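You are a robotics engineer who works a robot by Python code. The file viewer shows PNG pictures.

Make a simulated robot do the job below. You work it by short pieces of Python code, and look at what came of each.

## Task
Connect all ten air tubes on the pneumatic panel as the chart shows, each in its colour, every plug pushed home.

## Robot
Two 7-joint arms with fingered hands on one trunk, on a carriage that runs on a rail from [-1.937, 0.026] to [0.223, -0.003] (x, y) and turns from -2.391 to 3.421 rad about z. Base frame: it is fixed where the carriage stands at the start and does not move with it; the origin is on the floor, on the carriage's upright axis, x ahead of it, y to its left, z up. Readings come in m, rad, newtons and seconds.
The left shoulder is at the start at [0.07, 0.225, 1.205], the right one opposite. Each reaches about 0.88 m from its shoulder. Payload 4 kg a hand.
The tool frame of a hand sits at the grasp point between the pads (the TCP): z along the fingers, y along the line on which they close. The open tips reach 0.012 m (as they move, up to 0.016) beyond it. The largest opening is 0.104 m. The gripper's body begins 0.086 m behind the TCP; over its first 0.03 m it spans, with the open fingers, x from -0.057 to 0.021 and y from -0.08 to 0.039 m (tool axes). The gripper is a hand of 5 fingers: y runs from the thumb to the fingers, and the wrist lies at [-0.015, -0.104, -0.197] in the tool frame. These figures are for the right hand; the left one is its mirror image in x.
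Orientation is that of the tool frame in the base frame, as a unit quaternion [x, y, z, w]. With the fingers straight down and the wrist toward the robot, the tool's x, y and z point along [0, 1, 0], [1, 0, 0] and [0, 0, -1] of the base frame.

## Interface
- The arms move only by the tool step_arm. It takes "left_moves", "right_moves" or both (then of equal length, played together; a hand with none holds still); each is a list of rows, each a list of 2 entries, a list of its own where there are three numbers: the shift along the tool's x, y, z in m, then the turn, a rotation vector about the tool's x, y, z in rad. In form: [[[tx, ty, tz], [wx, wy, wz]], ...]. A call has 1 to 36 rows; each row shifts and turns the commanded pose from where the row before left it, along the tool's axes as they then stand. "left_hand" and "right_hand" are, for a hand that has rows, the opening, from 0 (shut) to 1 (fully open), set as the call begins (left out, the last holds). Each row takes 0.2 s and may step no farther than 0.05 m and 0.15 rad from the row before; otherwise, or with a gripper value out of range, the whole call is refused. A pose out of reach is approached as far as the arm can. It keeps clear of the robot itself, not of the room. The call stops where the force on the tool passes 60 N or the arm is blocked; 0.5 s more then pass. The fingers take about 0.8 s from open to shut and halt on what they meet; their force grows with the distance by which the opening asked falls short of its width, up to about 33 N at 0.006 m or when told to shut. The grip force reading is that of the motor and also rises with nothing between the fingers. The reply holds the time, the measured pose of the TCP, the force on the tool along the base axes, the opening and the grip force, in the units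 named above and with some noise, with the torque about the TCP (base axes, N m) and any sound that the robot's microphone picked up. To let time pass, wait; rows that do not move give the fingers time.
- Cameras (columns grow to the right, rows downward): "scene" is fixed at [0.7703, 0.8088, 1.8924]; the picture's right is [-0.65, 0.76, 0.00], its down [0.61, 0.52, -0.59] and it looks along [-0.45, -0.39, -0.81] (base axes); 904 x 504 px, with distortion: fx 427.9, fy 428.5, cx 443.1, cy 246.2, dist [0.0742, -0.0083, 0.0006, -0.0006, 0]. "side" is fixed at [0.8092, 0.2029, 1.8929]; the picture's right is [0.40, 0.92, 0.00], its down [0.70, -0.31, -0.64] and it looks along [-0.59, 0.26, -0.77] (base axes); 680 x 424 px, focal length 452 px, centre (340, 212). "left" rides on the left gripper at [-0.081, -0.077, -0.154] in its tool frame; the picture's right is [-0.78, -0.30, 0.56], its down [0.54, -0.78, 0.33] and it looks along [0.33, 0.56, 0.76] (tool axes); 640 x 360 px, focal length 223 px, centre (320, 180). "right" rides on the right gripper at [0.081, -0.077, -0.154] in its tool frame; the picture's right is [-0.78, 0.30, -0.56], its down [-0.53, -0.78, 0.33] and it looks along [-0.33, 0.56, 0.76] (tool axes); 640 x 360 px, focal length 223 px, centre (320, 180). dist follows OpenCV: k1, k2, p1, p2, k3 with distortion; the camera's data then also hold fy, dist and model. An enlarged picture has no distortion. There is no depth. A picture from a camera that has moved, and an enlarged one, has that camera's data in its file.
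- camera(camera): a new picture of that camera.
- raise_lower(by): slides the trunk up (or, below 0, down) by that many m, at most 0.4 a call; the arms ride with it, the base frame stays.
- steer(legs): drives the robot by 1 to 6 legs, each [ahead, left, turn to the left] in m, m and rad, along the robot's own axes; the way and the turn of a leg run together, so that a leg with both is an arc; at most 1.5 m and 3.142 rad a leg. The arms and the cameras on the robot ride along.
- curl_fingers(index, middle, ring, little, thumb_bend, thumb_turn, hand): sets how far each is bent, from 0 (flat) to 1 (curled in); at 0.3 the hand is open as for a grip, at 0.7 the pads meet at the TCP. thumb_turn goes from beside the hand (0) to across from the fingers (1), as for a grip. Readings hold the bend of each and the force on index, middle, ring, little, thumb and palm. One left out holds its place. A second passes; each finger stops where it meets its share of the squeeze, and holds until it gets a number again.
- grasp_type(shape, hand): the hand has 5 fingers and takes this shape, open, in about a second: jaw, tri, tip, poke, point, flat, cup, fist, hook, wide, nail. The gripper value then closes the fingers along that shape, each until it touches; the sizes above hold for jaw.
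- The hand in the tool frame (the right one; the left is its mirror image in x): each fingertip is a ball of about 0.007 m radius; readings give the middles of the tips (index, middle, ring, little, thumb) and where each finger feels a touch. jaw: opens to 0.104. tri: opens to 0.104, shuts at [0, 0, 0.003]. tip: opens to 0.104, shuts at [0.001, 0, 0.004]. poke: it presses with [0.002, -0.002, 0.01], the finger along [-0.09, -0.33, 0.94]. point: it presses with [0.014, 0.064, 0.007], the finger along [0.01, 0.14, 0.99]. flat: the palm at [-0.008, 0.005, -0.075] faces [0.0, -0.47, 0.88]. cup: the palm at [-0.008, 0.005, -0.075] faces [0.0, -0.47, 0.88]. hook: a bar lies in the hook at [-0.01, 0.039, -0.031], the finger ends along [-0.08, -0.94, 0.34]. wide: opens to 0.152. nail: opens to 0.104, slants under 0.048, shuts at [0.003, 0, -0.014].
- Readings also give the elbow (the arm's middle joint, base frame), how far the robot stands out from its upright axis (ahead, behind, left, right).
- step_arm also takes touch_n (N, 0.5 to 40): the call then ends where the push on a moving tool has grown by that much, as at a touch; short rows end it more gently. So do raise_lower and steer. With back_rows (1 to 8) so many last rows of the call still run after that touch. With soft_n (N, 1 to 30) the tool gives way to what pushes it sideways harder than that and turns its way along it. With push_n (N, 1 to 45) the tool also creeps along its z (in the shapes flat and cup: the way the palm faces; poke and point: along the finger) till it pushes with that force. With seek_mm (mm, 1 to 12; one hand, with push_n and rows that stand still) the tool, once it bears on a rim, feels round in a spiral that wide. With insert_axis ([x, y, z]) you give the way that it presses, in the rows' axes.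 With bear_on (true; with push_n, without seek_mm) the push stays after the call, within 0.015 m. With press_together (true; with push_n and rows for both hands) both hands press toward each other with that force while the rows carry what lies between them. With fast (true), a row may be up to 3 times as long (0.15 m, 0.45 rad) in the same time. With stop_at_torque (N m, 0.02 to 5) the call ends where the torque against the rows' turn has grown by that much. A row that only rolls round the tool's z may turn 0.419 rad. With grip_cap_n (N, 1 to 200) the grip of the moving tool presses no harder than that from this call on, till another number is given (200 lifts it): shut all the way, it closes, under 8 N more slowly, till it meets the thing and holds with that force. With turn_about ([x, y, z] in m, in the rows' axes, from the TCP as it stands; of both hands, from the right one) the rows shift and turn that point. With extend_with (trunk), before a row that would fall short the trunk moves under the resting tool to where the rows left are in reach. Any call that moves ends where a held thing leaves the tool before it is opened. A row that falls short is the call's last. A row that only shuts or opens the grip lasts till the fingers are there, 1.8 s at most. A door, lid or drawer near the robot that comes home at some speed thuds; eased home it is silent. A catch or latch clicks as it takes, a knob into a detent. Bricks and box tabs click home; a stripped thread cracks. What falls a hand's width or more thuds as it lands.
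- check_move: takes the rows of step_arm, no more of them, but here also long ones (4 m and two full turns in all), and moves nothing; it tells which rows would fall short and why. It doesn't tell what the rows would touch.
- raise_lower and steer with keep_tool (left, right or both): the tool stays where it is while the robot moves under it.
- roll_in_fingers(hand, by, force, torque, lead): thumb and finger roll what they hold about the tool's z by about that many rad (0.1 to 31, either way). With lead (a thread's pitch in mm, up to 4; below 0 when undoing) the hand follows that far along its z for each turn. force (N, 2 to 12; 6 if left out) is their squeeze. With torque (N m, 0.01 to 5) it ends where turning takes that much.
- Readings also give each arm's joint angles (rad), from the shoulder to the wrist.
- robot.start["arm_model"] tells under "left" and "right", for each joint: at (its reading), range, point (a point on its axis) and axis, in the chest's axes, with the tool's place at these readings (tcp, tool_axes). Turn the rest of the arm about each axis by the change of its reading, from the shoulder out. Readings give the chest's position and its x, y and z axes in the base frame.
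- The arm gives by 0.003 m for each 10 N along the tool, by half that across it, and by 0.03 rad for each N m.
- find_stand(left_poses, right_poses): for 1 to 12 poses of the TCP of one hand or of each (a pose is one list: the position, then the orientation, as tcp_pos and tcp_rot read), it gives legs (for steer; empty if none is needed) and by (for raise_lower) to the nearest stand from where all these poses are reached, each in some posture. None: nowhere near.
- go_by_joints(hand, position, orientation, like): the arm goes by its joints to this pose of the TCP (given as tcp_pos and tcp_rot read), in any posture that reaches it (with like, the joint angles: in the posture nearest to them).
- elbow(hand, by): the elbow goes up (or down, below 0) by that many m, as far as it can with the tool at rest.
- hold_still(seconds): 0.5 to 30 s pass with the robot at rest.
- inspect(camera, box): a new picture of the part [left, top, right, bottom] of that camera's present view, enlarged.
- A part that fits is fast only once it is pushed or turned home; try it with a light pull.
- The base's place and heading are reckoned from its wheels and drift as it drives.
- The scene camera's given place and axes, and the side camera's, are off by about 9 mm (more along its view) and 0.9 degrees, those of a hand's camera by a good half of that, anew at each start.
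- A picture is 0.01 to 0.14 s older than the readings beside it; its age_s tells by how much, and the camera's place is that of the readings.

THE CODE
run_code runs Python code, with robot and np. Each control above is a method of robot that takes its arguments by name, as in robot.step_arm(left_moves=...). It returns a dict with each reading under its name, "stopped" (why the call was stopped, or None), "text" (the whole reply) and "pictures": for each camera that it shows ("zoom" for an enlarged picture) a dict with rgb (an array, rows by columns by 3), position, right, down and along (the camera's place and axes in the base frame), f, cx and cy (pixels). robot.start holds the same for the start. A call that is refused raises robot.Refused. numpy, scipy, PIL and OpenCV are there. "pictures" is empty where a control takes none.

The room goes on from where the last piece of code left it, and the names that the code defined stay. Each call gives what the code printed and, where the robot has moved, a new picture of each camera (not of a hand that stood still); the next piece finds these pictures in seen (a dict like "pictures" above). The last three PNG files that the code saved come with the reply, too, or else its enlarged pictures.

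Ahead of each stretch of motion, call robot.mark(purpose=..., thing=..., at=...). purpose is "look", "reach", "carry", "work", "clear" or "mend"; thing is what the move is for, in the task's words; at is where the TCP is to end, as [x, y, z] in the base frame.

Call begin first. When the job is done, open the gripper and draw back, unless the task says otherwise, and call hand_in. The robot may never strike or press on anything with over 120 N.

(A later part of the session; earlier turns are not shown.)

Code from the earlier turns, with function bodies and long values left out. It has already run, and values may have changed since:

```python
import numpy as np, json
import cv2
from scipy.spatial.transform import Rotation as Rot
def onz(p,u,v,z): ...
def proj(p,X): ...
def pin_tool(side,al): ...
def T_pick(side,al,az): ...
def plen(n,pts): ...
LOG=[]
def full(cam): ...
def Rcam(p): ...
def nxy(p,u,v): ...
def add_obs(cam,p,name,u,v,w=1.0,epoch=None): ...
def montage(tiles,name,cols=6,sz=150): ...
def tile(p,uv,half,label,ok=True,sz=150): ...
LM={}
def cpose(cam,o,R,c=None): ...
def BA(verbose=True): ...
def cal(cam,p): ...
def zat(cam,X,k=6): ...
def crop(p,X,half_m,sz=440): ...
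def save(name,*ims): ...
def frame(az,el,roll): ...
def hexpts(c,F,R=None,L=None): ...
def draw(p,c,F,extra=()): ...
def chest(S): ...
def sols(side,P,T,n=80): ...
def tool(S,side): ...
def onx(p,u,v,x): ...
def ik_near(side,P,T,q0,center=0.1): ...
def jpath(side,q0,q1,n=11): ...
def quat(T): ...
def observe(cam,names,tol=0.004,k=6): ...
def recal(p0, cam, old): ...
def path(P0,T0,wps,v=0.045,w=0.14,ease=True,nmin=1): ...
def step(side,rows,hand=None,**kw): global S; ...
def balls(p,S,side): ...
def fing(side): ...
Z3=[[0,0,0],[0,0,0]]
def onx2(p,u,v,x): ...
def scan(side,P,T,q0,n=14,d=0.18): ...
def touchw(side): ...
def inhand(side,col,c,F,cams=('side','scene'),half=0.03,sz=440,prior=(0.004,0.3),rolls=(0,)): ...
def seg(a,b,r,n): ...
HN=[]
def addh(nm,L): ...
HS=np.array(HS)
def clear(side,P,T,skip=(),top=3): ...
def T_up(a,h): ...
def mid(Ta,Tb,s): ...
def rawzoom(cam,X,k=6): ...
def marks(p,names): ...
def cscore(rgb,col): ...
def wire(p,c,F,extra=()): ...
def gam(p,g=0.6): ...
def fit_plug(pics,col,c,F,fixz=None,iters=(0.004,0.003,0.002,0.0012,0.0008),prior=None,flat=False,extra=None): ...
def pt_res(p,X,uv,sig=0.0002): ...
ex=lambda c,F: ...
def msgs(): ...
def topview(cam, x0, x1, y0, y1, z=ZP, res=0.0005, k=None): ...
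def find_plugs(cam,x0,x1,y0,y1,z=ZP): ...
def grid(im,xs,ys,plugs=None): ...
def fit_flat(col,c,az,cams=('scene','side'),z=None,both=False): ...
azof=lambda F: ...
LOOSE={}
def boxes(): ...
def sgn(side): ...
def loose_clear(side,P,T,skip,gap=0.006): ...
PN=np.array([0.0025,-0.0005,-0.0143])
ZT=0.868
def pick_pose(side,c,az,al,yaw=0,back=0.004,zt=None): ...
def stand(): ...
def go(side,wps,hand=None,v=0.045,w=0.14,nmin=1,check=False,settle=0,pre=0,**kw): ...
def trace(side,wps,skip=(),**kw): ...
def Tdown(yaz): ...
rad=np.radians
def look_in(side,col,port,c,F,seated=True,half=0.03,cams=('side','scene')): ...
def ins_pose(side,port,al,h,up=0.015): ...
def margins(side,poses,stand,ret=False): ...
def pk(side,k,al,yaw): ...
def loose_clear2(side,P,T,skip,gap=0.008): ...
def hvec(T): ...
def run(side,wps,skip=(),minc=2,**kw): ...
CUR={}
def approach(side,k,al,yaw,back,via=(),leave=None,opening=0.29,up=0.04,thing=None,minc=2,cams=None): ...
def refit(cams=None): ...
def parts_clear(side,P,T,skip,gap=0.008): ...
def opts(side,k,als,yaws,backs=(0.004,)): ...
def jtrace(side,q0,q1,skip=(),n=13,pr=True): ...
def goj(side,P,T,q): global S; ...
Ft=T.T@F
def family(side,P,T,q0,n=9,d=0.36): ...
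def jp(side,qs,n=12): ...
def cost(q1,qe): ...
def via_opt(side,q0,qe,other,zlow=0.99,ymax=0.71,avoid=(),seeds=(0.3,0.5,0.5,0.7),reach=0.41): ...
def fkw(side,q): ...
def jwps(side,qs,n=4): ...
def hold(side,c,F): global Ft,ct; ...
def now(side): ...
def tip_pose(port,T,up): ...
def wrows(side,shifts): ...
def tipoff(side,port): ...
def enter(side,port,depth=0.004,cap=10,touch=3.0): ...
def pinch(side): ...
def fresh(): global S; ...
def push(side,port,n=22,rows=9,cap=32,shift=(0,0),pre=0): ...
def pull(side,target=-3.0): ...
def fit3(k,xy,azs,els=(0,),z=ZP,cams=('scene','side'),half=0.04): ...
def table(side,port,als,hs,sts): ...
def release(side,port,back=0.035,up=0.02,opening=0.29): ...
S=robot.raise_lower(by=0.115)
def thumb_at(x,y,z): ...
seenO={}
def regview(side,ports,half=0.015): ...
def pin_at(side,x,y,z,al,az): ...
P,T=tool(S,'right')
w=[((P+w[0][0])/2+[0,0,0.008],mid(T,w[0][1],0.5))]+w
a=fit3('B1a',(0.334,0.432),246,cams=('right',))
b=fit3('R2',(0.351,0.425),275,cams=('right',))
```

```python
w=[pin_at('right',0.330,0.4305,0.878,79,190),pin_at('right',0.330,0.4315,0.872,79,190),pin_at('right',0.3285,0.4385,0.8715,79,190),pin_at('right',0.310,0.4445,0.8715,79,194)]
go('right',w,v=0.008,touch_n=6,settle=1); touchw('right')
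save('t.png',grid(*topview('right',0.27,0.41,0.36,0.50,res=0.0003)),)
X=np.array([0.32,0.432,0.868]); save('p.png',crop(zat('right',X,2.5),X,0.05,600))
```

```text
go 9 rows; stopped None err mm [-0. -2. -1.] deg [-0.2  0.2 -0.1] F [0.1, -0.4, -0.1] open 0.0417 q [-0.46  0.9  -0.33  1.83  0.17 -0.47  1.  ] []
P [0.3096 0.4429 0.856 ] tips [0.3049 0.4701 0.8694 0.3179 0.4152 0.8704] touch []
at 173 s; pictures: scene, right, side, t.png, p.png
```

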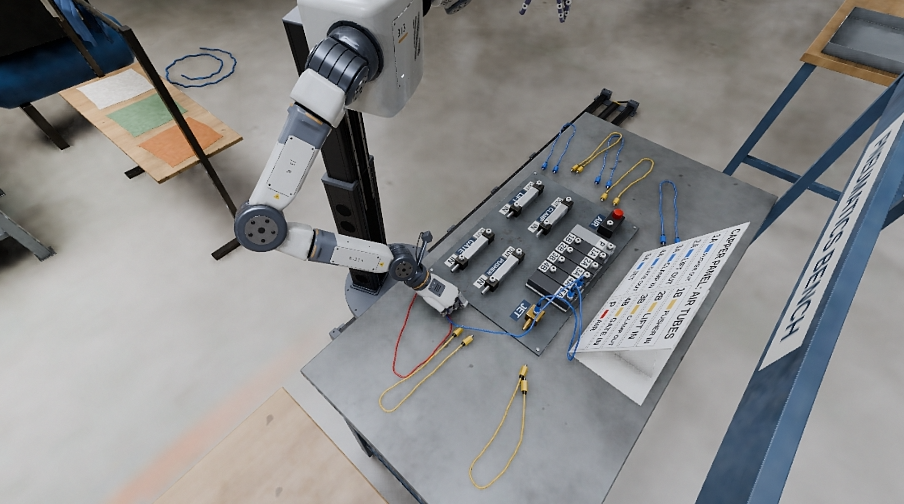

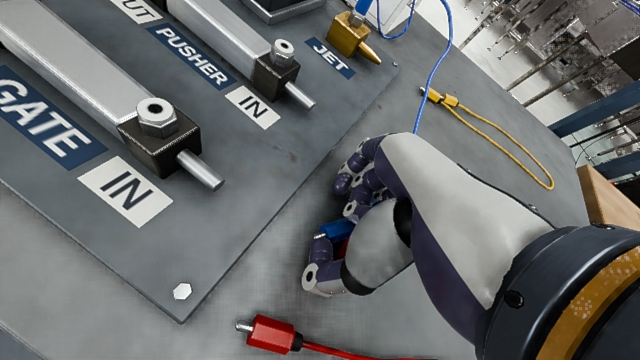

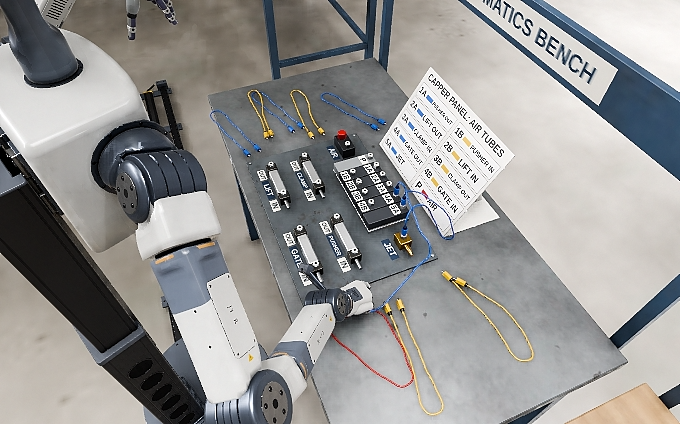

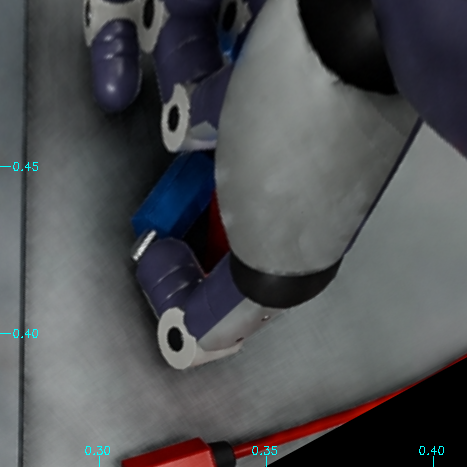

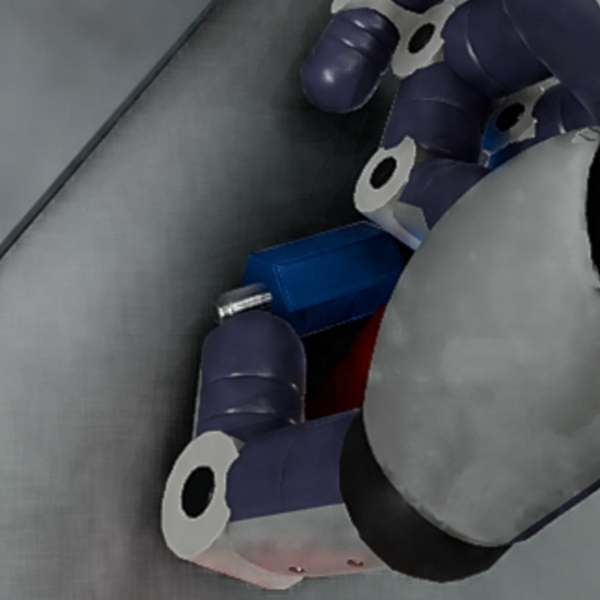

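```python
w=[pin_at('right',0.319,0.440,0.8712,79,197),pin_at('right',0.3275,0.4425,0.871,79,203)]
go('right',w,hand=0.27,v=0.006,touch_n=6,settle=1); touchw('right')
save('t.png',grid(*topview('right',0.27,0.41,0.36,0.50,res=0.0003)),)
X=np.array([0.328,0.44,0.868]); save('p.png',crop(zat('right',X,2.5),X,0.05,600))
```

```text
go 6 rows; stopped None err mm [1.  0.7 0.6] deg [0.1 0.  0.1] F [0.1, -0.5, -0.4] open 0.0273 q [-0.41  1.04 -0.45  1.78  0.28 -0.31  0.93] []
P [0.3281 0.4436 0.8571] tips [0.3197 0.4629 0.8722 0.3377 0.4243 0.8718] touch []
at 175 s; pictures: scene, right, side, t.png, p.png
```

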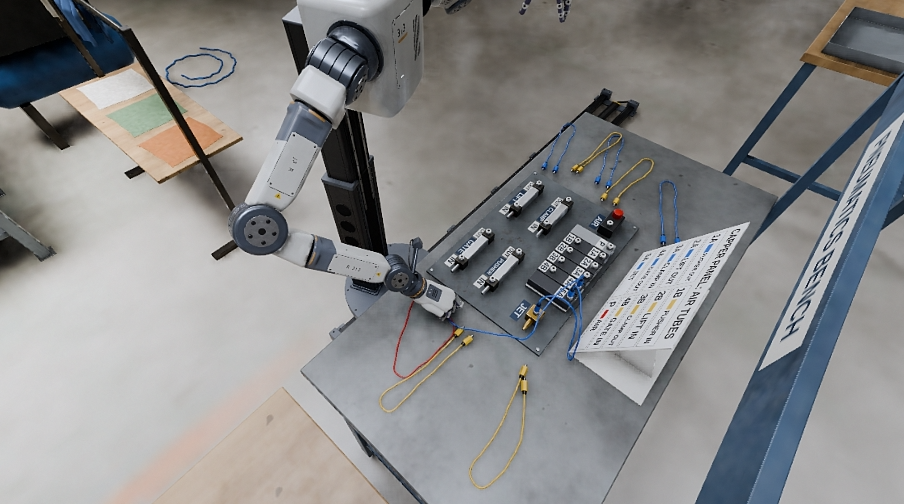

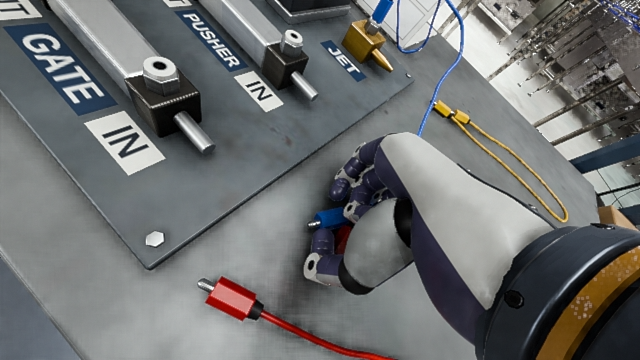

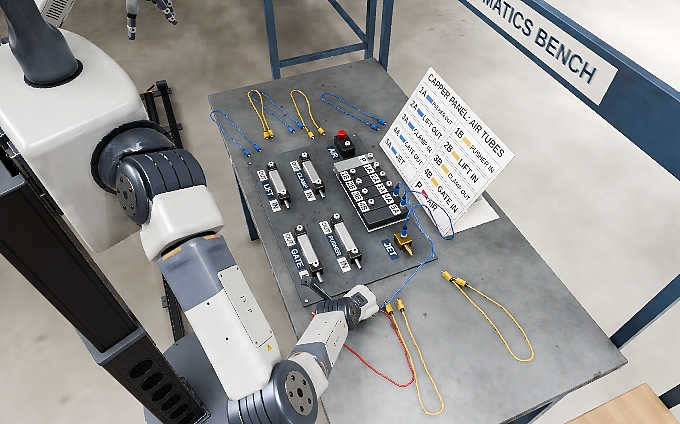

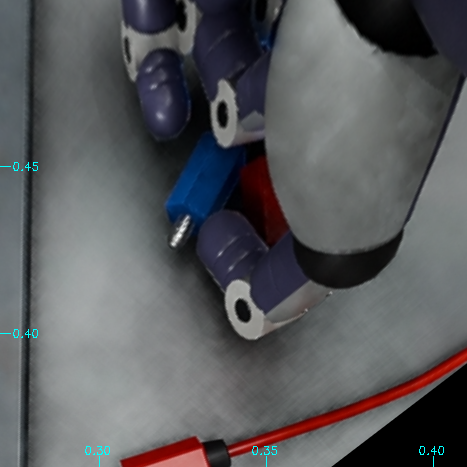

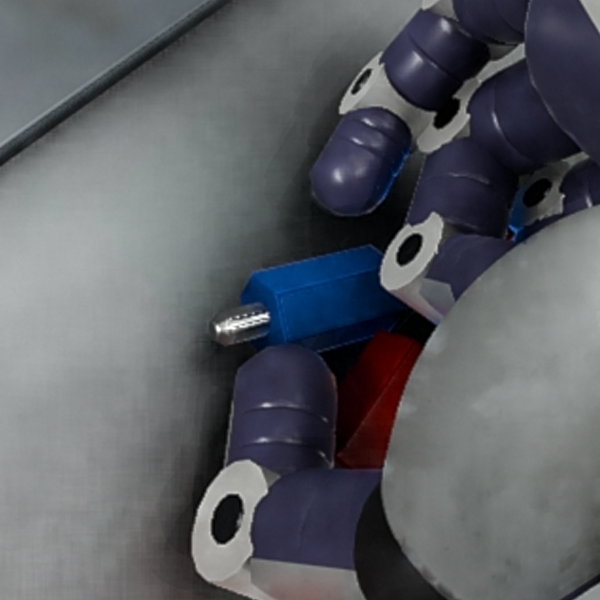

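```python
def close(side,rows_dn=2,dz=0.002):
    P,T=tool(S,side); dn=(T.T@[0,0,-1.]).tolist()
    step(side,wrows(side,[[0,0,-dz]]*rows_dn)+[Z3]*2,push_n=3,insert_axis=dn); touchw(side); print(S[side+'_wrist_force'])
    step(side,[Z3]*7,hand=0,grip_cap_n=5,push_n=3,insert_axis=dn); fing(side); touchw(side)
go('right',[pin_at('right',0.3335,0.4475,0.871,79,210)],v=0.005)
close('right',1)
X=pinch('right'); save('p.png',crop(zat('right',X,2.5),X,0.04,600))
```

```text
go 2 rows; stopped None err mm [-0.8 -1.  -0.3] deg [ 0.1 -0.   0. ] F [0.1, -0.4, 0.6] open 0.0273 q [-0.26  1.15 -0.64  1.73  0.39 -0.19  0.84] []
P [0.333  0.4489 0.8525] tips [0.3223 0.4671 0.8675 0.3447 0.43   0.8678] touch [[0.3264, 0.4661, 0.8594], [0.3423, 0.4607, 0.8735], None, None, [0.3489, 0.4307, 0.8599]]
[0.0, -0.1, 3.9]
{'opening': 0.012, 'finger_force': 3.2, 'finger forces': [5.2, 0.1, 0.0, 0.1, 4.2, 0.1], 'bend': [0.74, 0.99, 1.0, 1.0, 0.5, 1.0], 'touch': [[0.0006, 0.0091, -0.0128], None, None, None, [0.0035, -0.0115, -0.0129]], 'wrist_force': [0.3, 0.9, 3.2], 'wrist_torque': [-0.02, 0.01, 0.01]} tips [0.0036, 0.0112, -0.0145] [0.0031, -0.0144, -0.0159] stopped None
P [0.3331 0.449  0.852 ] tips [0.3269 0.4583 0.867  0.3403 0.4365 0.8681] touch [[0.3302, 0.4578, 0.8647], None, None, None, [0.338, 0.4385, 0.8653]]
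at 179 s; pictures: scene, right, side, p.png
```

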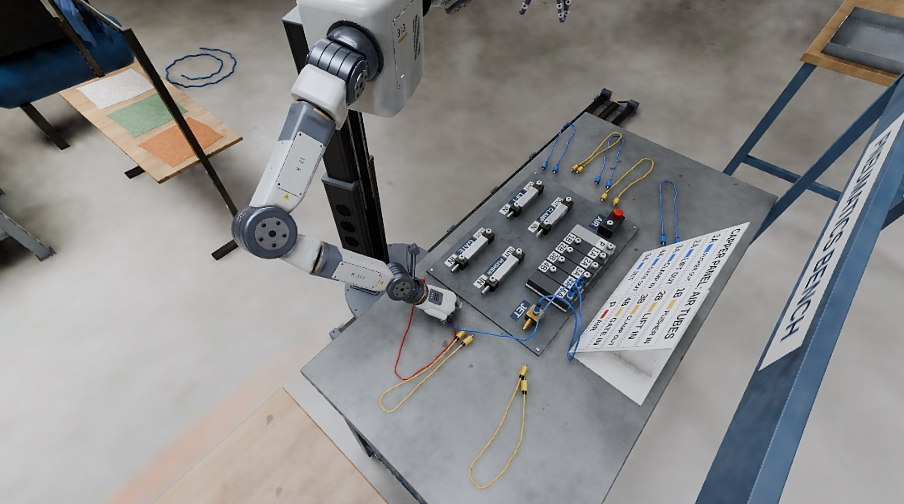

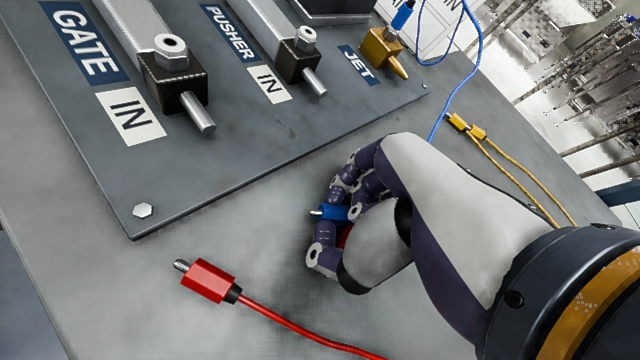

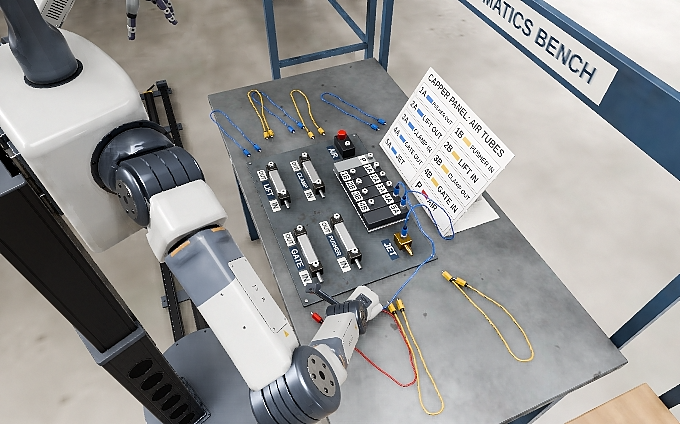

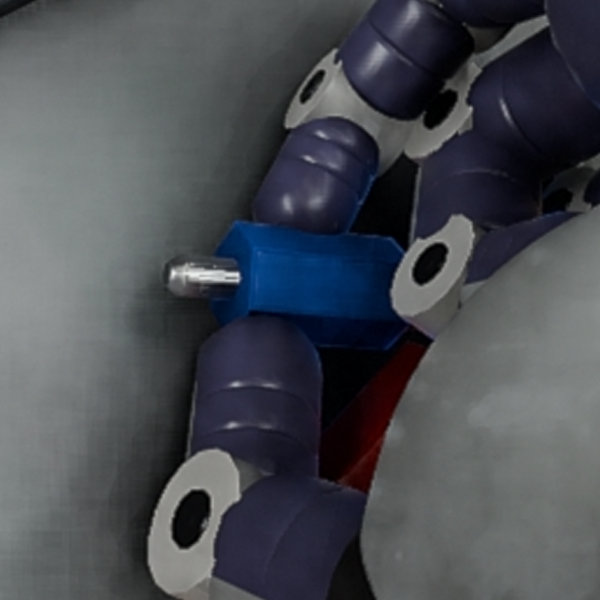

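```python
def inhand0(side,col,al,d=0.004,cams=(),**kw):
    P,T=tool(S,side); a=T@pin_tool(side,rad(al)); F=np.stack([np.cross(T[:,1],a),T[:,1],a],1); c=pinch(side)+a*d
    c,F,pics=inhand(side,col,c,F,cams=cams,rolls=(0,0.35,-0.35),**kw); hold(side,c,F); save('p.png',*[wire(gam(p,0.8),c,F) for p in pics])
    print('alpha %.0f  centre ahead of pinch %.1f mm'%(np.degrees(np.arctan2(Ft[0,2]*sgn(side)[0],Ft[2,2])),1e3*(c-pinch(side))@F[:,2])); return c,F
c,F=inhand0('right','B',79,-0.006)
d=-(c-pinch('right'))@F[:,2]+0.005; s=-np.r_[F[:2,2],0]*d; print(d)
step('right',[Z3]*2+wrows('right',[s/3+[0,0,0.001]]*2+[s/3])+[Z3],hand=0.24)
close('right',1); c,F=inhand0('right','B',79,0.0)
```

```text
plug [0.3333 0.4427 0.8738] axis [-0.961  -0.2713 -0.0536] | tool [ 0.0071 -0.0055 -0.0208] [0.9396 0.2459 0.2381] roll 23 16 / 27
alpha 76  centre ahead of pinch 1.2 mm
0.003806370422152789
P [0.3361 0.4497 0.8526] tips [0.3266 0.4679 0.8671 0.3476 0.4321 0.8679] touch [[0.3268, 0.4664, 0.8589], None, None, None, [0.3505, 0.4312, 0.8594]]
[0.4, 0.1, 5.3]
{'opening': 0.0098, 'finger_force': 5.0, 'finger forces': [8.1, 0.0, 0.0, 0.0, 7.5, 0.0], 'bend': [0.74, 0.99, 1.0, 1.0, 0.5, 1.0], 'touch': [[0.0008, 0.0086, -0.012], None, None, None, [0.0029, -0.0089, -0.0122]], 'wrist_force': [1.4, -0.8, 5.7], 'wrist_torque': [0.02, 0.04, -0.01]} tips [0.004, 0.011, -0.0145] [0.0026, -0.0136, -0.0172] stopped None
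P [0.3366 0.4504 0.8533] tips [0.3301 0.4593 0.8683 0.344  0.439  0.8707] touch [[0.3336, 0.4586, 0.8652], None, None, None, [0.3406, 0.4424, 0.8658]]
plug [0.3357 0.4491 0.8675] axis [-0.6295 -0.7763 -0.0332] | tool [ 0.0041 -0.0007 -0.0137] [ 0.9104 -0.3572  0.2088] roll 25 39 / 52
alpha 77  centre ahead of pinch 0.9 mm
at 184 s; pictures: scene, right, side, p.png
```

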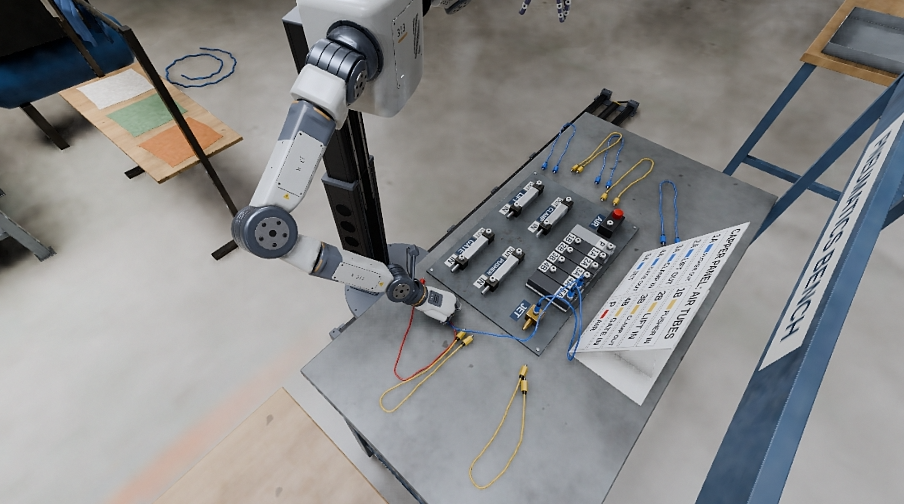

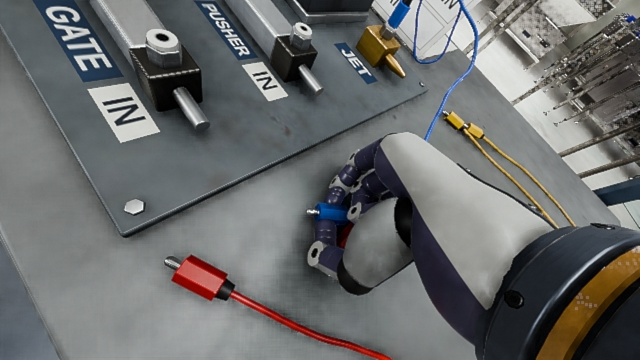

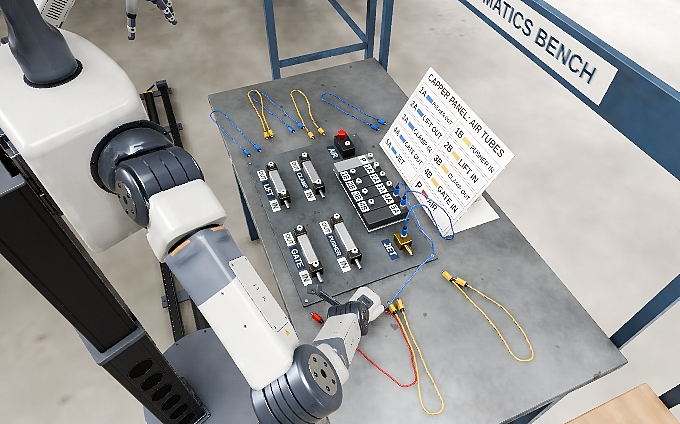

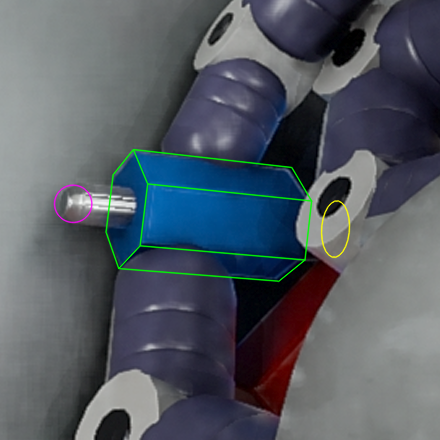

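```python
robot.mark(purpose='carry',thing='blue air tube plug to GATE OUT',at=ins_pose('right','GO',78,70,0.014)[0].round(3).tolist())
step('right',wrows('right',[[0,0,0.008]]*3)); fing('right')
P,T=tool(S,'right')
run('right',[(P+[-0.025,0.0,0.045],T)],v=0.015,hand=0,grip_cap_n=24,settle=1); fing('right')
c,F=inhand0('right','B',79,0.001,cams=('scene',))
X=np.array([0.34,0.47,0.89]); save('t.png',*[crop(zat(k,X,3),X,0.1,500) for k in('scene','side')])
```

```text
{'opening': 0.0106, 'finger_force': 3.4, 'finger forces': [2.6, 0.0, 0.0, 0.0, 2.6, 0.0], 'bend': [0.74, 0.98, 0.99, 1.0, 0.5, 1.0], 'touch': [[0.0019, 0.0059, -0.0145], None, None, None, [0.0046, -0.0087, -0.0143]], 'wrist_force': [-0.3, -0.1, 0.8], 'wrist_torque': [0.02, 0.02, 0.01]} tips [0.0028, 0.0114, -0.0143] [0.0027, -0.0148, -0.0145] stopped None
30:thumb/table 38:idx/plate 45:idx/plate 54:idx/plate 58:idx/plate
go 6 rows; stopped None err mm [ 1.6 -0.5  0.2] deg [ 0.1 -0.1 -0. ] F [0.2, 0.3, 0.2] open 0.0083 q [-0.35  1.26 -0.51  1.95  0.39 -0.33  0.93] []
{'opening': 0.0083, 'finger_force': 10.6, 'finger forces': [9.4, 0.1, 0.1, 0.0, 9.5, 0.0], 'bend': [0.75, 1.0, 1.0, 1.0, 0.5, 1.0], 'touch': [[0.0036, 0.0063, -0.0145], None, None, None, [0.004, -0.0074, -0.015]], 'wrist_force': [0.2, 0.3, 0.2], 'wrist_torque': [0.0, -0.01, 0.01]} tips [0.0034, 0.0098, -0.0139] [0.0033, -0.0123, -0.0163] stopped None
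plug [0.3119 0.4487 0.9342] axis [-0.701  -0.7093  0.0736] | tool [ 0.0031  0.0006 -0.0131] [ 0.9587 -0.2633  0.1076] roll 16 35 / 52
alpha 84  centre ahead of pinch -0.4 mm
at 186 s; pictures: scene, right, side, p.png, t.png
```

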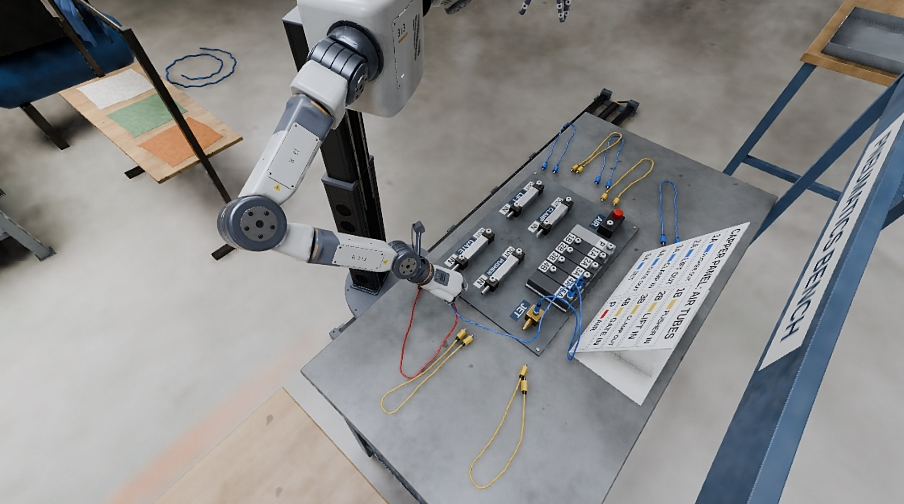

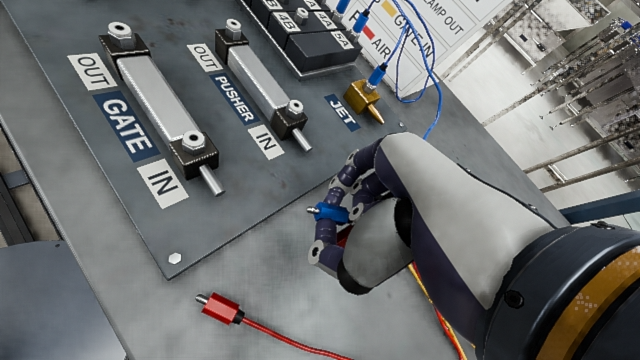

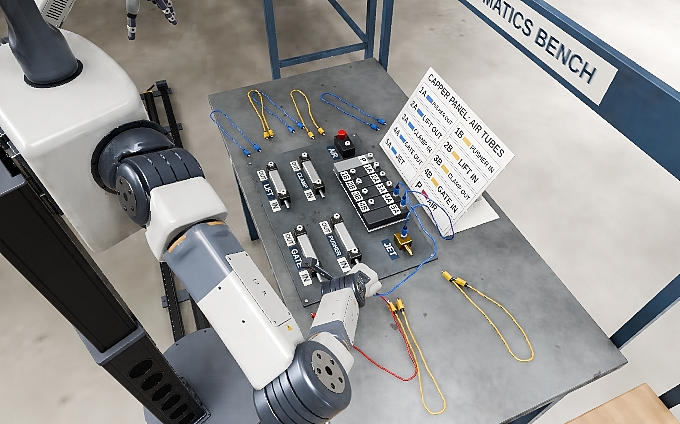

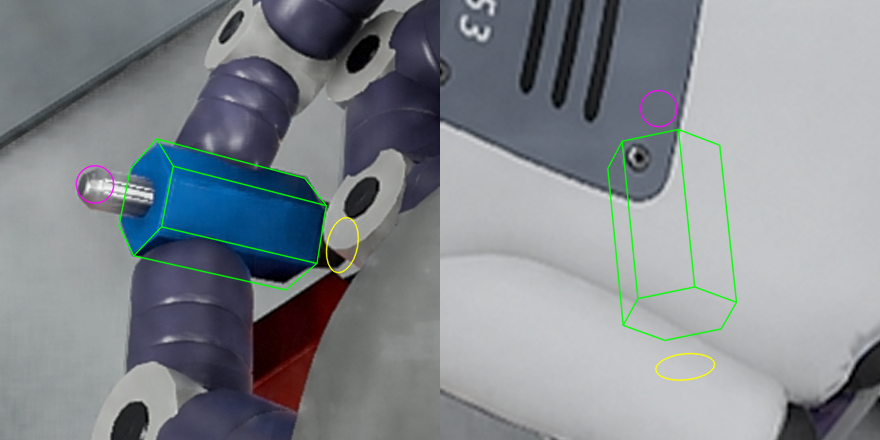

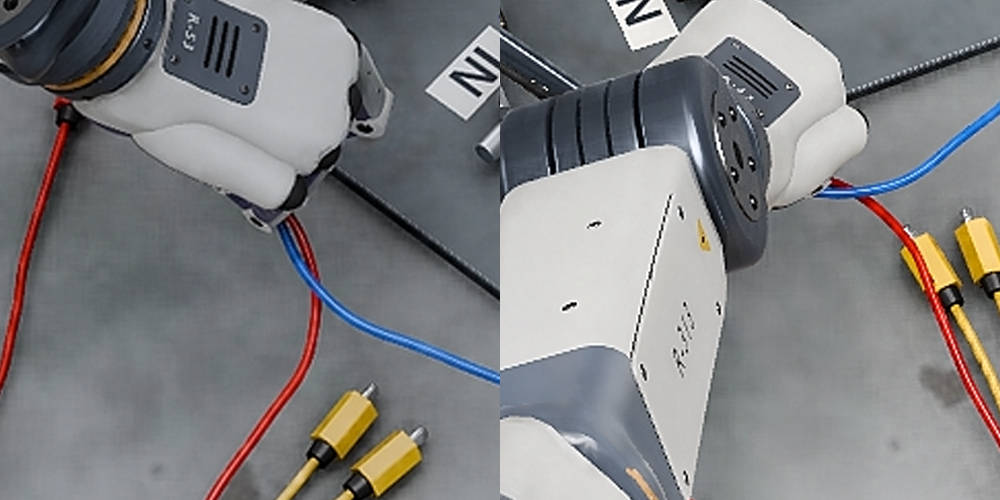

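```python
X=pinch('right')+[0.015,0,0]
save('p.png',gam(crop(zat('right',X,2.5),X,0.05,700),0.6))
X=np.array([0.335,0.47,0.925]); save('t.png',*[gam(crop(zat(k,X,6),X,0.05,600),0.7) for k in('scene','side')])
```

```text
at 186 s; pictures: p.png, t.png
```

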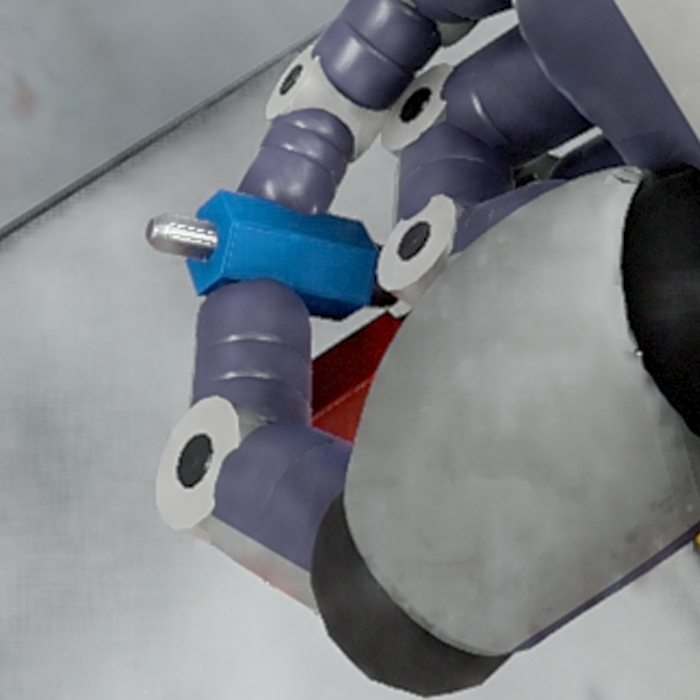

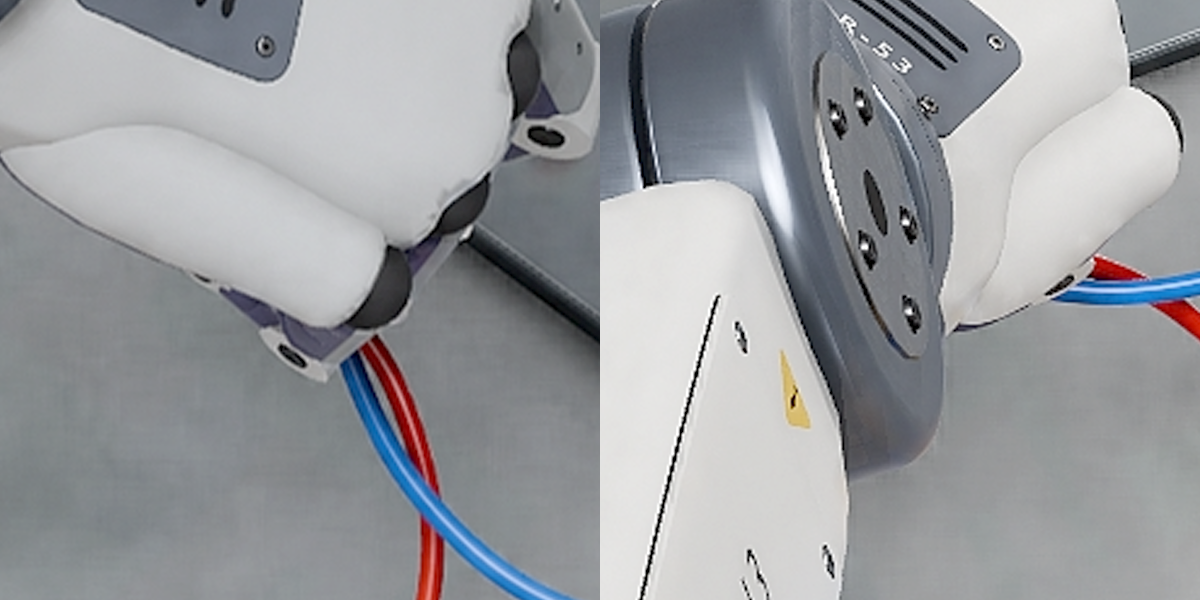

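```python
robot.mark(purpose='mend',thing='blue plug, hooked by the red tube',at=pin_at('right',0.316,0.452,0.869,82,212)[0].round(3).tolist())
go('right',[pin_at('right',0.316,0.452,0.882,82,212)],v=0.02)
go('right',[pin_at('right',0.316,0.452,0.869,82,212)],v=0.005,touch_n=3.5); touchw('right')
P,T=tool(S,'right')
c,F=LOOSE['R1']; Pp,Tp=pick_pose('right',c,rad(azof(F)),rad(80),0,0.003)
w=[(P+[0,0,0.035],T),(Pp+[0,0,0.04],Tp)]; print(go('right',w,check=True))
robot.mark(purpose='mend',thing='red air tube plug',at=Pp.round(3).tolist())
go('right',w,hand=0.29,pre=2,settle=1,v=0.025)
CUR.update(side='right',k='R1',al=80,yaw=0,back=0.003); refit(('right','side'))
save('t.png',*[grid(*topview(k,0.26,0.74,0.28,0.62,res=0.0007)) for k in('scene','side')])
```

```text
go 4 rows; stopped None err mm [-1.9  0.1 -0.1] deg [-0.3  0.2  0. ] F [-0.9, 0.9, -0.6] open 0.0083 q [-0.23  1.13 -0.63  1.78  0.38 -0.3   0.8 ] []
go 4 rows; stopped None err mm [-0.4  0.9 -0.8] deg [ 0.1 -0.2 -0.1] F [0.1, 0.1, -0.3] open 0.0083 q [-0.23  1.1  -0.64  1.74  0.37 -0.29  0.78] []
P [0.3157 0.4536 0.8537] tips [0.3093 0.4611 0.8679 0.3213 0.4426 0.8703] touch [[0.3124, 0.4573, 0.8684], None, None, None, [0.3179, 0.4464, 0.8682]]
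(['every row is in reach'], 5)
go 10 rows; stopped None err mm [ 3.   2.1 -1.4] deg [-0.3  0.2  0.1] F [0.2, -0.3, 0.1] open 0.031 q [-0.84  0.88 -0.12  2.07 -0.04 -0.5   1.12] []
R1 [0.319  0.3558 0.8663] moved [-4.5 -5.1 -0. ] az 207 el 0 {'n': 49, 'good': 42}
at 192 s; pictures: scene, right, side, p.png, t.png
```

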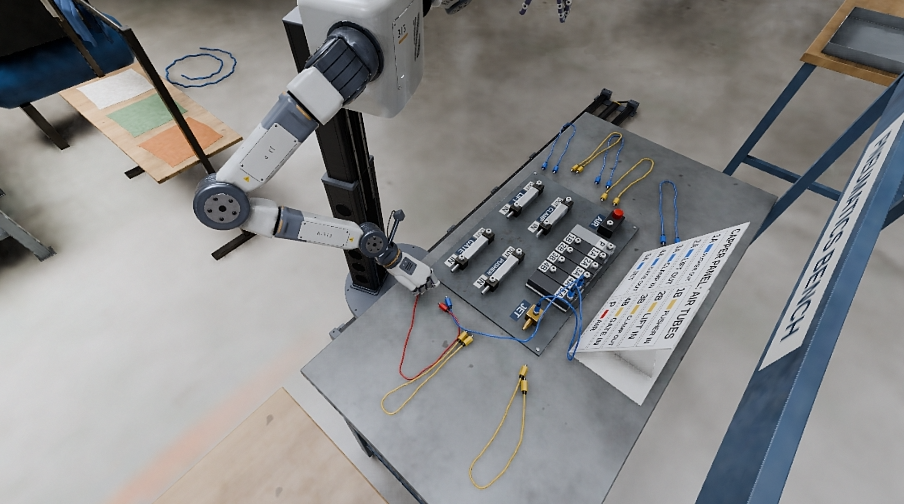

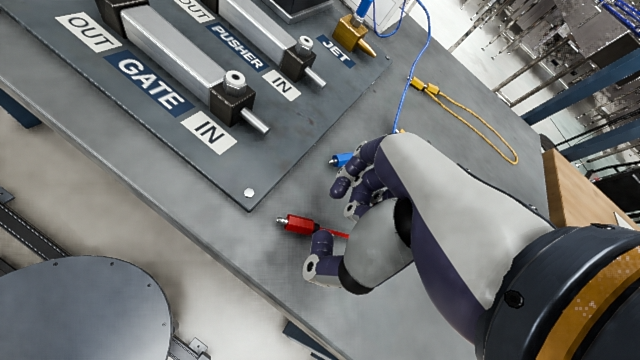

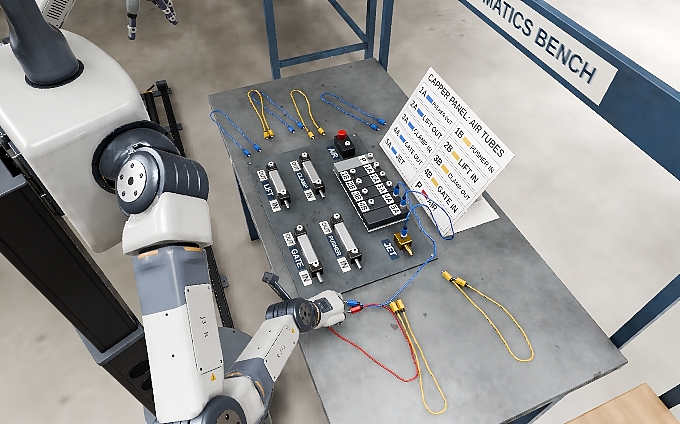

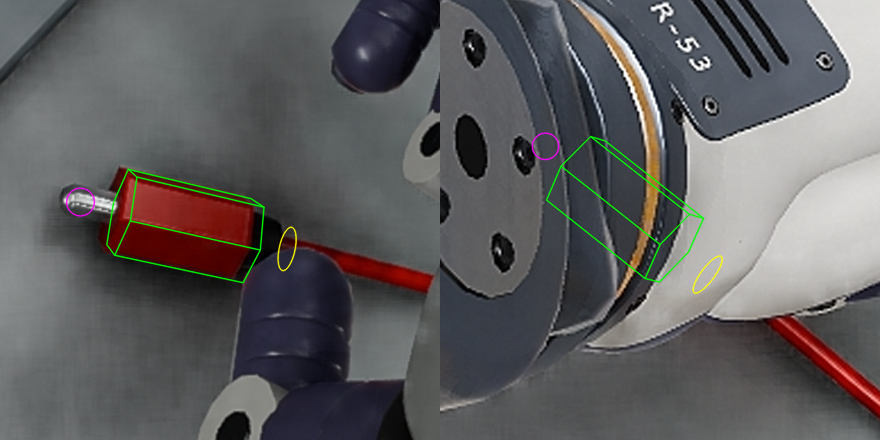

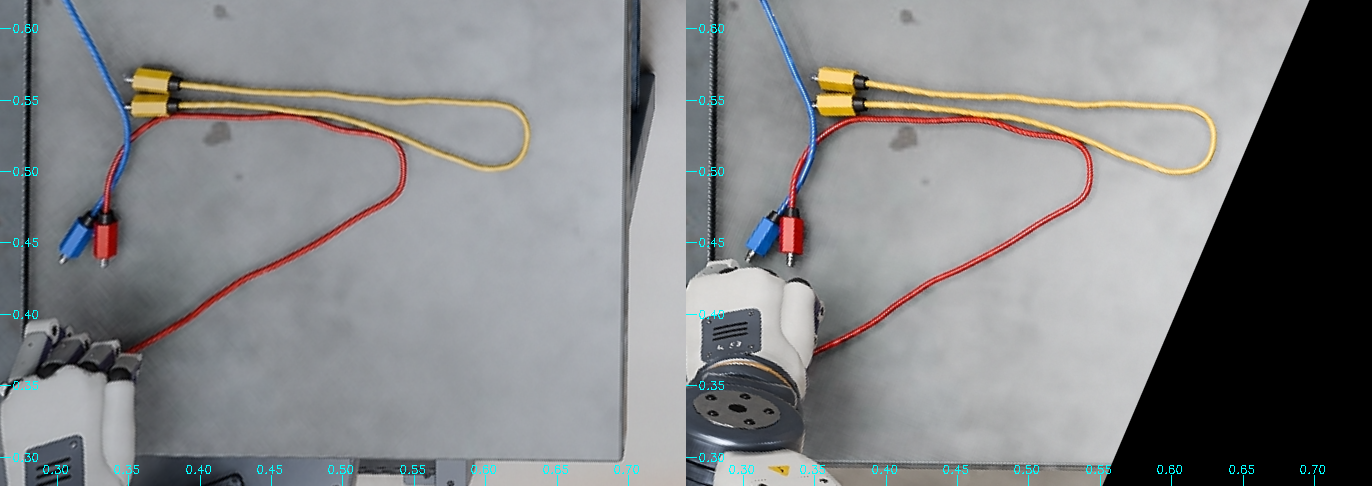

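```python
def pick(lift=True):
    side,k=CUR['side'],CUR['k']; c,F=LOOSE[k]; Pp,Tp=pick_pose(side,c,rad(azof(F)),rad(CUR['al']),rad(CUR['yaw']),CUR['back'],zt=ZT+CUR.get('dz',0))
    go(side,[(Pp+[0,0,0.018],Tp),(Pp+[0,0,0.005],Tp)],v=0.012)
    close(side)
    ok=0.006<S[side+'_opening']<0.017 and min(S[side+'_finger forces'][0],S[side+'_finger forces'][4])>1.5
    if ok and lift:
        step(side,wrows(side,[[0,0,0.008]]*3)); fing(side)
    return ok
print(ZT)
a=fit3('R1',(0.318,0.355),207,cams=('right',)); 
ok=pick(); c,F=inhand0('right','R',80,0.003)
def far(x,y,z,az,al=70): return pin_at('right',x,y,z,al,az)
for w in ([far(0.45,0.33,0.92,200),far(0.65,0.25,0.93,190),far(0.80,0.16,0.95,180)],[far(0.45,0.31,0.92,220),far(0.62,0.20,0.93,240),far(0.76,0.08,0.95,260,80)],[far(0.45,0.33,0.92,200,85),far(0.65,0.25,0.93,190,95),far(0.83,0.18,0.96,180,105)]):
    print(go('right',w,check=True))
```

```text
0.868
R1 [0.3177 0.3551 0.8663] az 209 el 5 {'n': 70, 'good': 66}
go 5 rows; stopped None err mm [-1.6 -2.7  0.4] deg [ 0.  -0.3  0. ] F [0.2, 0.2, 0.3] open 0.031 q [-0.69  0.98 -0.32  1.94  0.   -0.32  1.  ] []
P [0.3182 0.3539 0.8531] tips [0.3066 0.3752 0.8669 0.3296 0.3345 0.8691] touch [None, None, None, None, [0.3331, 0.3331, 0.8612]]
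[0.4, -0.3, 3.5]
{'opening': 0.0098, 'finger_force': 5.4, 'finger forces': [5.6, 0.1, 0.0, 0.0, 8.5, 0.1], 'bend': [0.75, 0.97, 0.99, 1.0, 0.5, 1.0], 'touch': [[0.0032, 0.003, -0.0142], None, None, None, [0.0023, -0.0153, -0.0122]], 'wrist_force': [1.9, -0.9, 4.9], 'wrist_torque': [-0.06, -0.04, -0.01]} tips [0.0038, 0.0068, -0.0128] [0.0024, -0.018, -0.0157] stopped None
P [0.3183 0.3534 0.8534] tips [0.3136 0.3587 0.8666 0.3271 0.3378 0.8694] touch [[0.3162, 0.3557, 0.8679], None, None, None, [0.3254, 0.3399, 0.8659]]
{'opening': 0.0115, 'finger_force': 2.6, 'finger forces': [2.4, 0.0, 0.0, 0.1, 2.3, 0.0], 'bend': [0.75, 0.97, 0.99, 1.0, 0.5, 1.0], 'touch': [[0.0031, 0.0021, -0.0152], None, None, None, [0.0027, -0.0143, -0.0135]], 'wrist_force': [0.0, 0.7, 0.1], 'wrist_torque': [0.01, 0.02, -0.01]} tips [0.0044, 0.0064, -0.014] [0.002, -0.0196, -0.0148] stopped None
plug [0.321  0.3484 0.8873] axis [-0.7856 -0.5951  0.1696] | tool [ 0.0014 -0.0063 -0.0114] [ 0.9891 -0.147  -0.0021] roll 60 37 / 57
alpha 90  centre ahead of pinch -1.8 mm
(['every row is in reach'], 13)
(['every row is in reach'], 13)
(['every row is in reach'], 14)
at 198 s; pictures: scene, right, side, p.png
```

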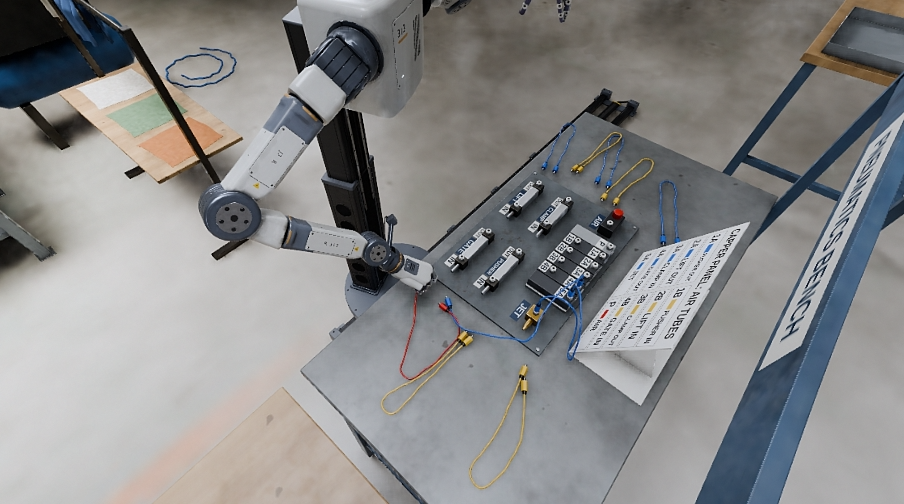

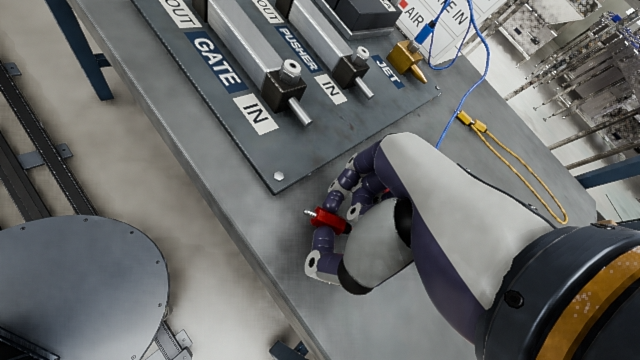

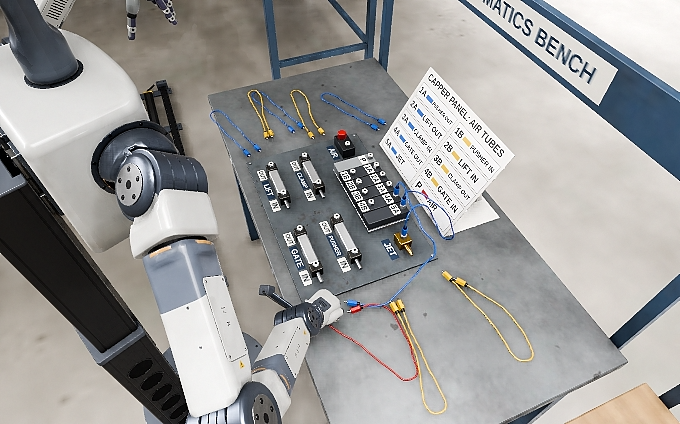

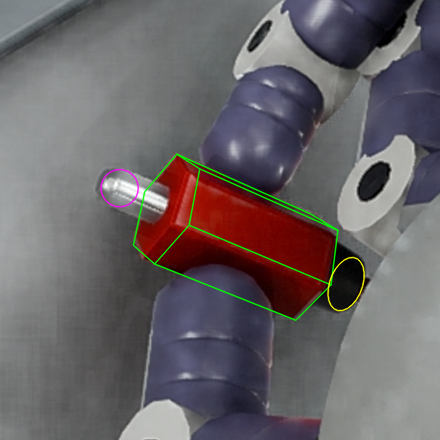

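```python
f=cal('scene',full('scene')); im=np.ascontiguousarray(f['rgb']).copy()
for X in ([0.83,0.18,0.96],[0.76,0.08,0.96],[0.83,0.18,0.0],[0.70,0.30,0.86]):
    u=proj(f,np.array(X)); cv2.drawMarker(im,(int(u[0]),int(u[1])),(255,0,0),cv2.MARKER_CROSS,9,1); print(X,u)
save('a.png',im[200:,:560].repeat(2,0).repeat(2,1))
for z in(0,0.4,0.8): print(z,onz(f,283,388,z) if True else 0)
```

```text
[0.83, 0.18, 0.96] [204.5099 367.4859]
[0.76, 0.08, 0.96] [208.5596 318.9945]
[0.83, 0.18, 0.0] [307.5889 458.8739]
[0.7, 0.3, 0.86] [299.3508 373.3221]
0 [ 0.7233 -0.1239  0.    ]
0.4 [0.7342 0.0728 0.4   ]
0.8 [0.7452 0.2696 0.8   ]
at 198 s; pictures: a.png
```

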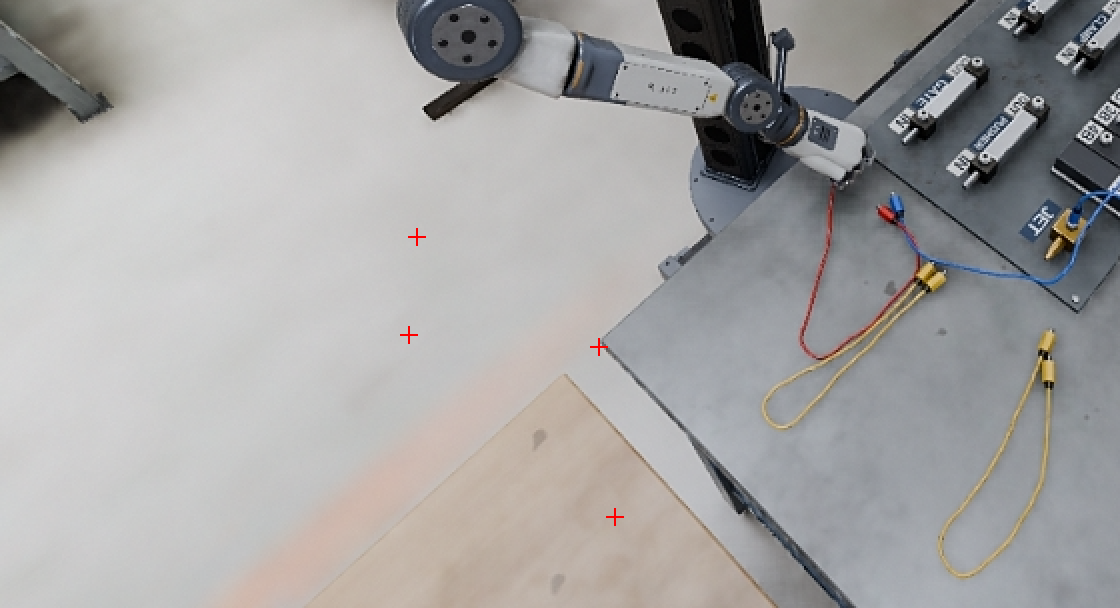

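```python
CMD={}
def cmd(side):
    P,T=tool(S,side)
    if side in CMD and np.linalg.norm(CMD[side][0]-P)<0.004 and Rot.from_matrix(CMD[side][1].T@T).magnitude()<0.02: return CMD[side]
    return P,T
def step(side,rows,hand=None,**kw):
    global S
    P,T=cmd(side); a={side+'_moves':rows}
    if hand is not None: a[side+'_hand']=float(hand)
    S=robot.step_arm(**a,**kw); LOG.append(S)
    for sh,rv in rows: P=P+T@sh; T=T@Rot.from_rotvec(rv).as_matrix()
    Pm,Tm=tool(S,side)
    if S['stopped'] or 'push_n' in kw or 'soft_n' in kw: CMD.pop(side,None)
    else: CMD[side]=(P+0.4*(Pm-P),mid(T,Tm,0.4))
    return S
def go(side,wps,hand=None,v=0.045,w=0.14,nmin=1,check=False,settle=0,pre=0,**kw):
    P,T=cmd(side); rows=[Z3]*pre+path(P,T,wps,v,w,nmin=nmin)+[Z3]*settle
    if check: return robot.check_move(**{side+'_moves':rows[:36]})['text'].split('\n')[:-1],len(rows)
    for i in range(0,len(rows),36):
        step(side,rows[i:i+36],hand,**kw)
        if S['stopped']: break
    P,T=tool(S,side); print('go',len(rows),'rows; stopped',S['stopped'],'err mm',np.round((P-wps[-1][0])*1e3,1),'deg',np.round(np.degrees(Rot.from_matrix(T@wps[-1][1].T).as_rotvec()),1),'F',S[side+'_wrist_force'],'open',S[side+'_opening'],'q',np.round(S[side+'_joint angles'],2),msgs())
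    return S
w=[far(0.40,0.33,0.92,212,80),far(0.60,0.26,0.93,215,85),far(0.77,0.20,0.945,215,95)]
w2=[far(0.84,0.16,0.95,215,100)]
print(go('right',w+w2,check=True))
robot.mark(purpose='mend',thing='red tube, out of the twist with the blue tube',at=w2[0][0].round(3).tolist())
run('right',w,v=0.035,hand=0,grip_cap_n=24); fing('right')
save('t.png',*[grid(*topview(k,0.26,0.74,0.28,0.62,res=0.0007)) for k in('scene','side')])
```

```text
(['every row is in reach'], 14)
32:thumb/table 46:thumb/table 53:thumb/table 56:thumb/table 58:thumb/table 60:idx/table 61:idx/table 62:idx/table 65:idx/table 69:idx/table 76:idx/table 83:idx/table 92:idx/table 107:idx/table 115:idx/table
go 15 rows; stopped None err mm [ 0.1 -0.2 -3.9] deg [0.  0.2 0.2] F [-0.4, 0.3, -0.3] open 0.0041 q [-0.89  0.49  1.22  0.99  1.73 -1.36 -1.93] []
{'opening': 0.0041, 'finger_force': 11.1, 'finger forces': [15.4, 0.0, 0.0, 0.0, 15.1, 0.1], 'bend': [0.75, 1.0, 1.0, 1.0, 0.5, 1.0], 'touch': [[0.0057, 0.0036, -0.0135], None, None, None, [0.0054, -0.01, -0.0138]], 'wrist_force': [-0.4, 0.3, -0.3], 'wrist_torque': [-0.05, 0.02, 0.01]} tips [0.0065, 0.0077, -0.0117] [0.0034, -0.0151, -0.0137] stopped None
at 204 s; pictures: scene, right, side, t.png
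```

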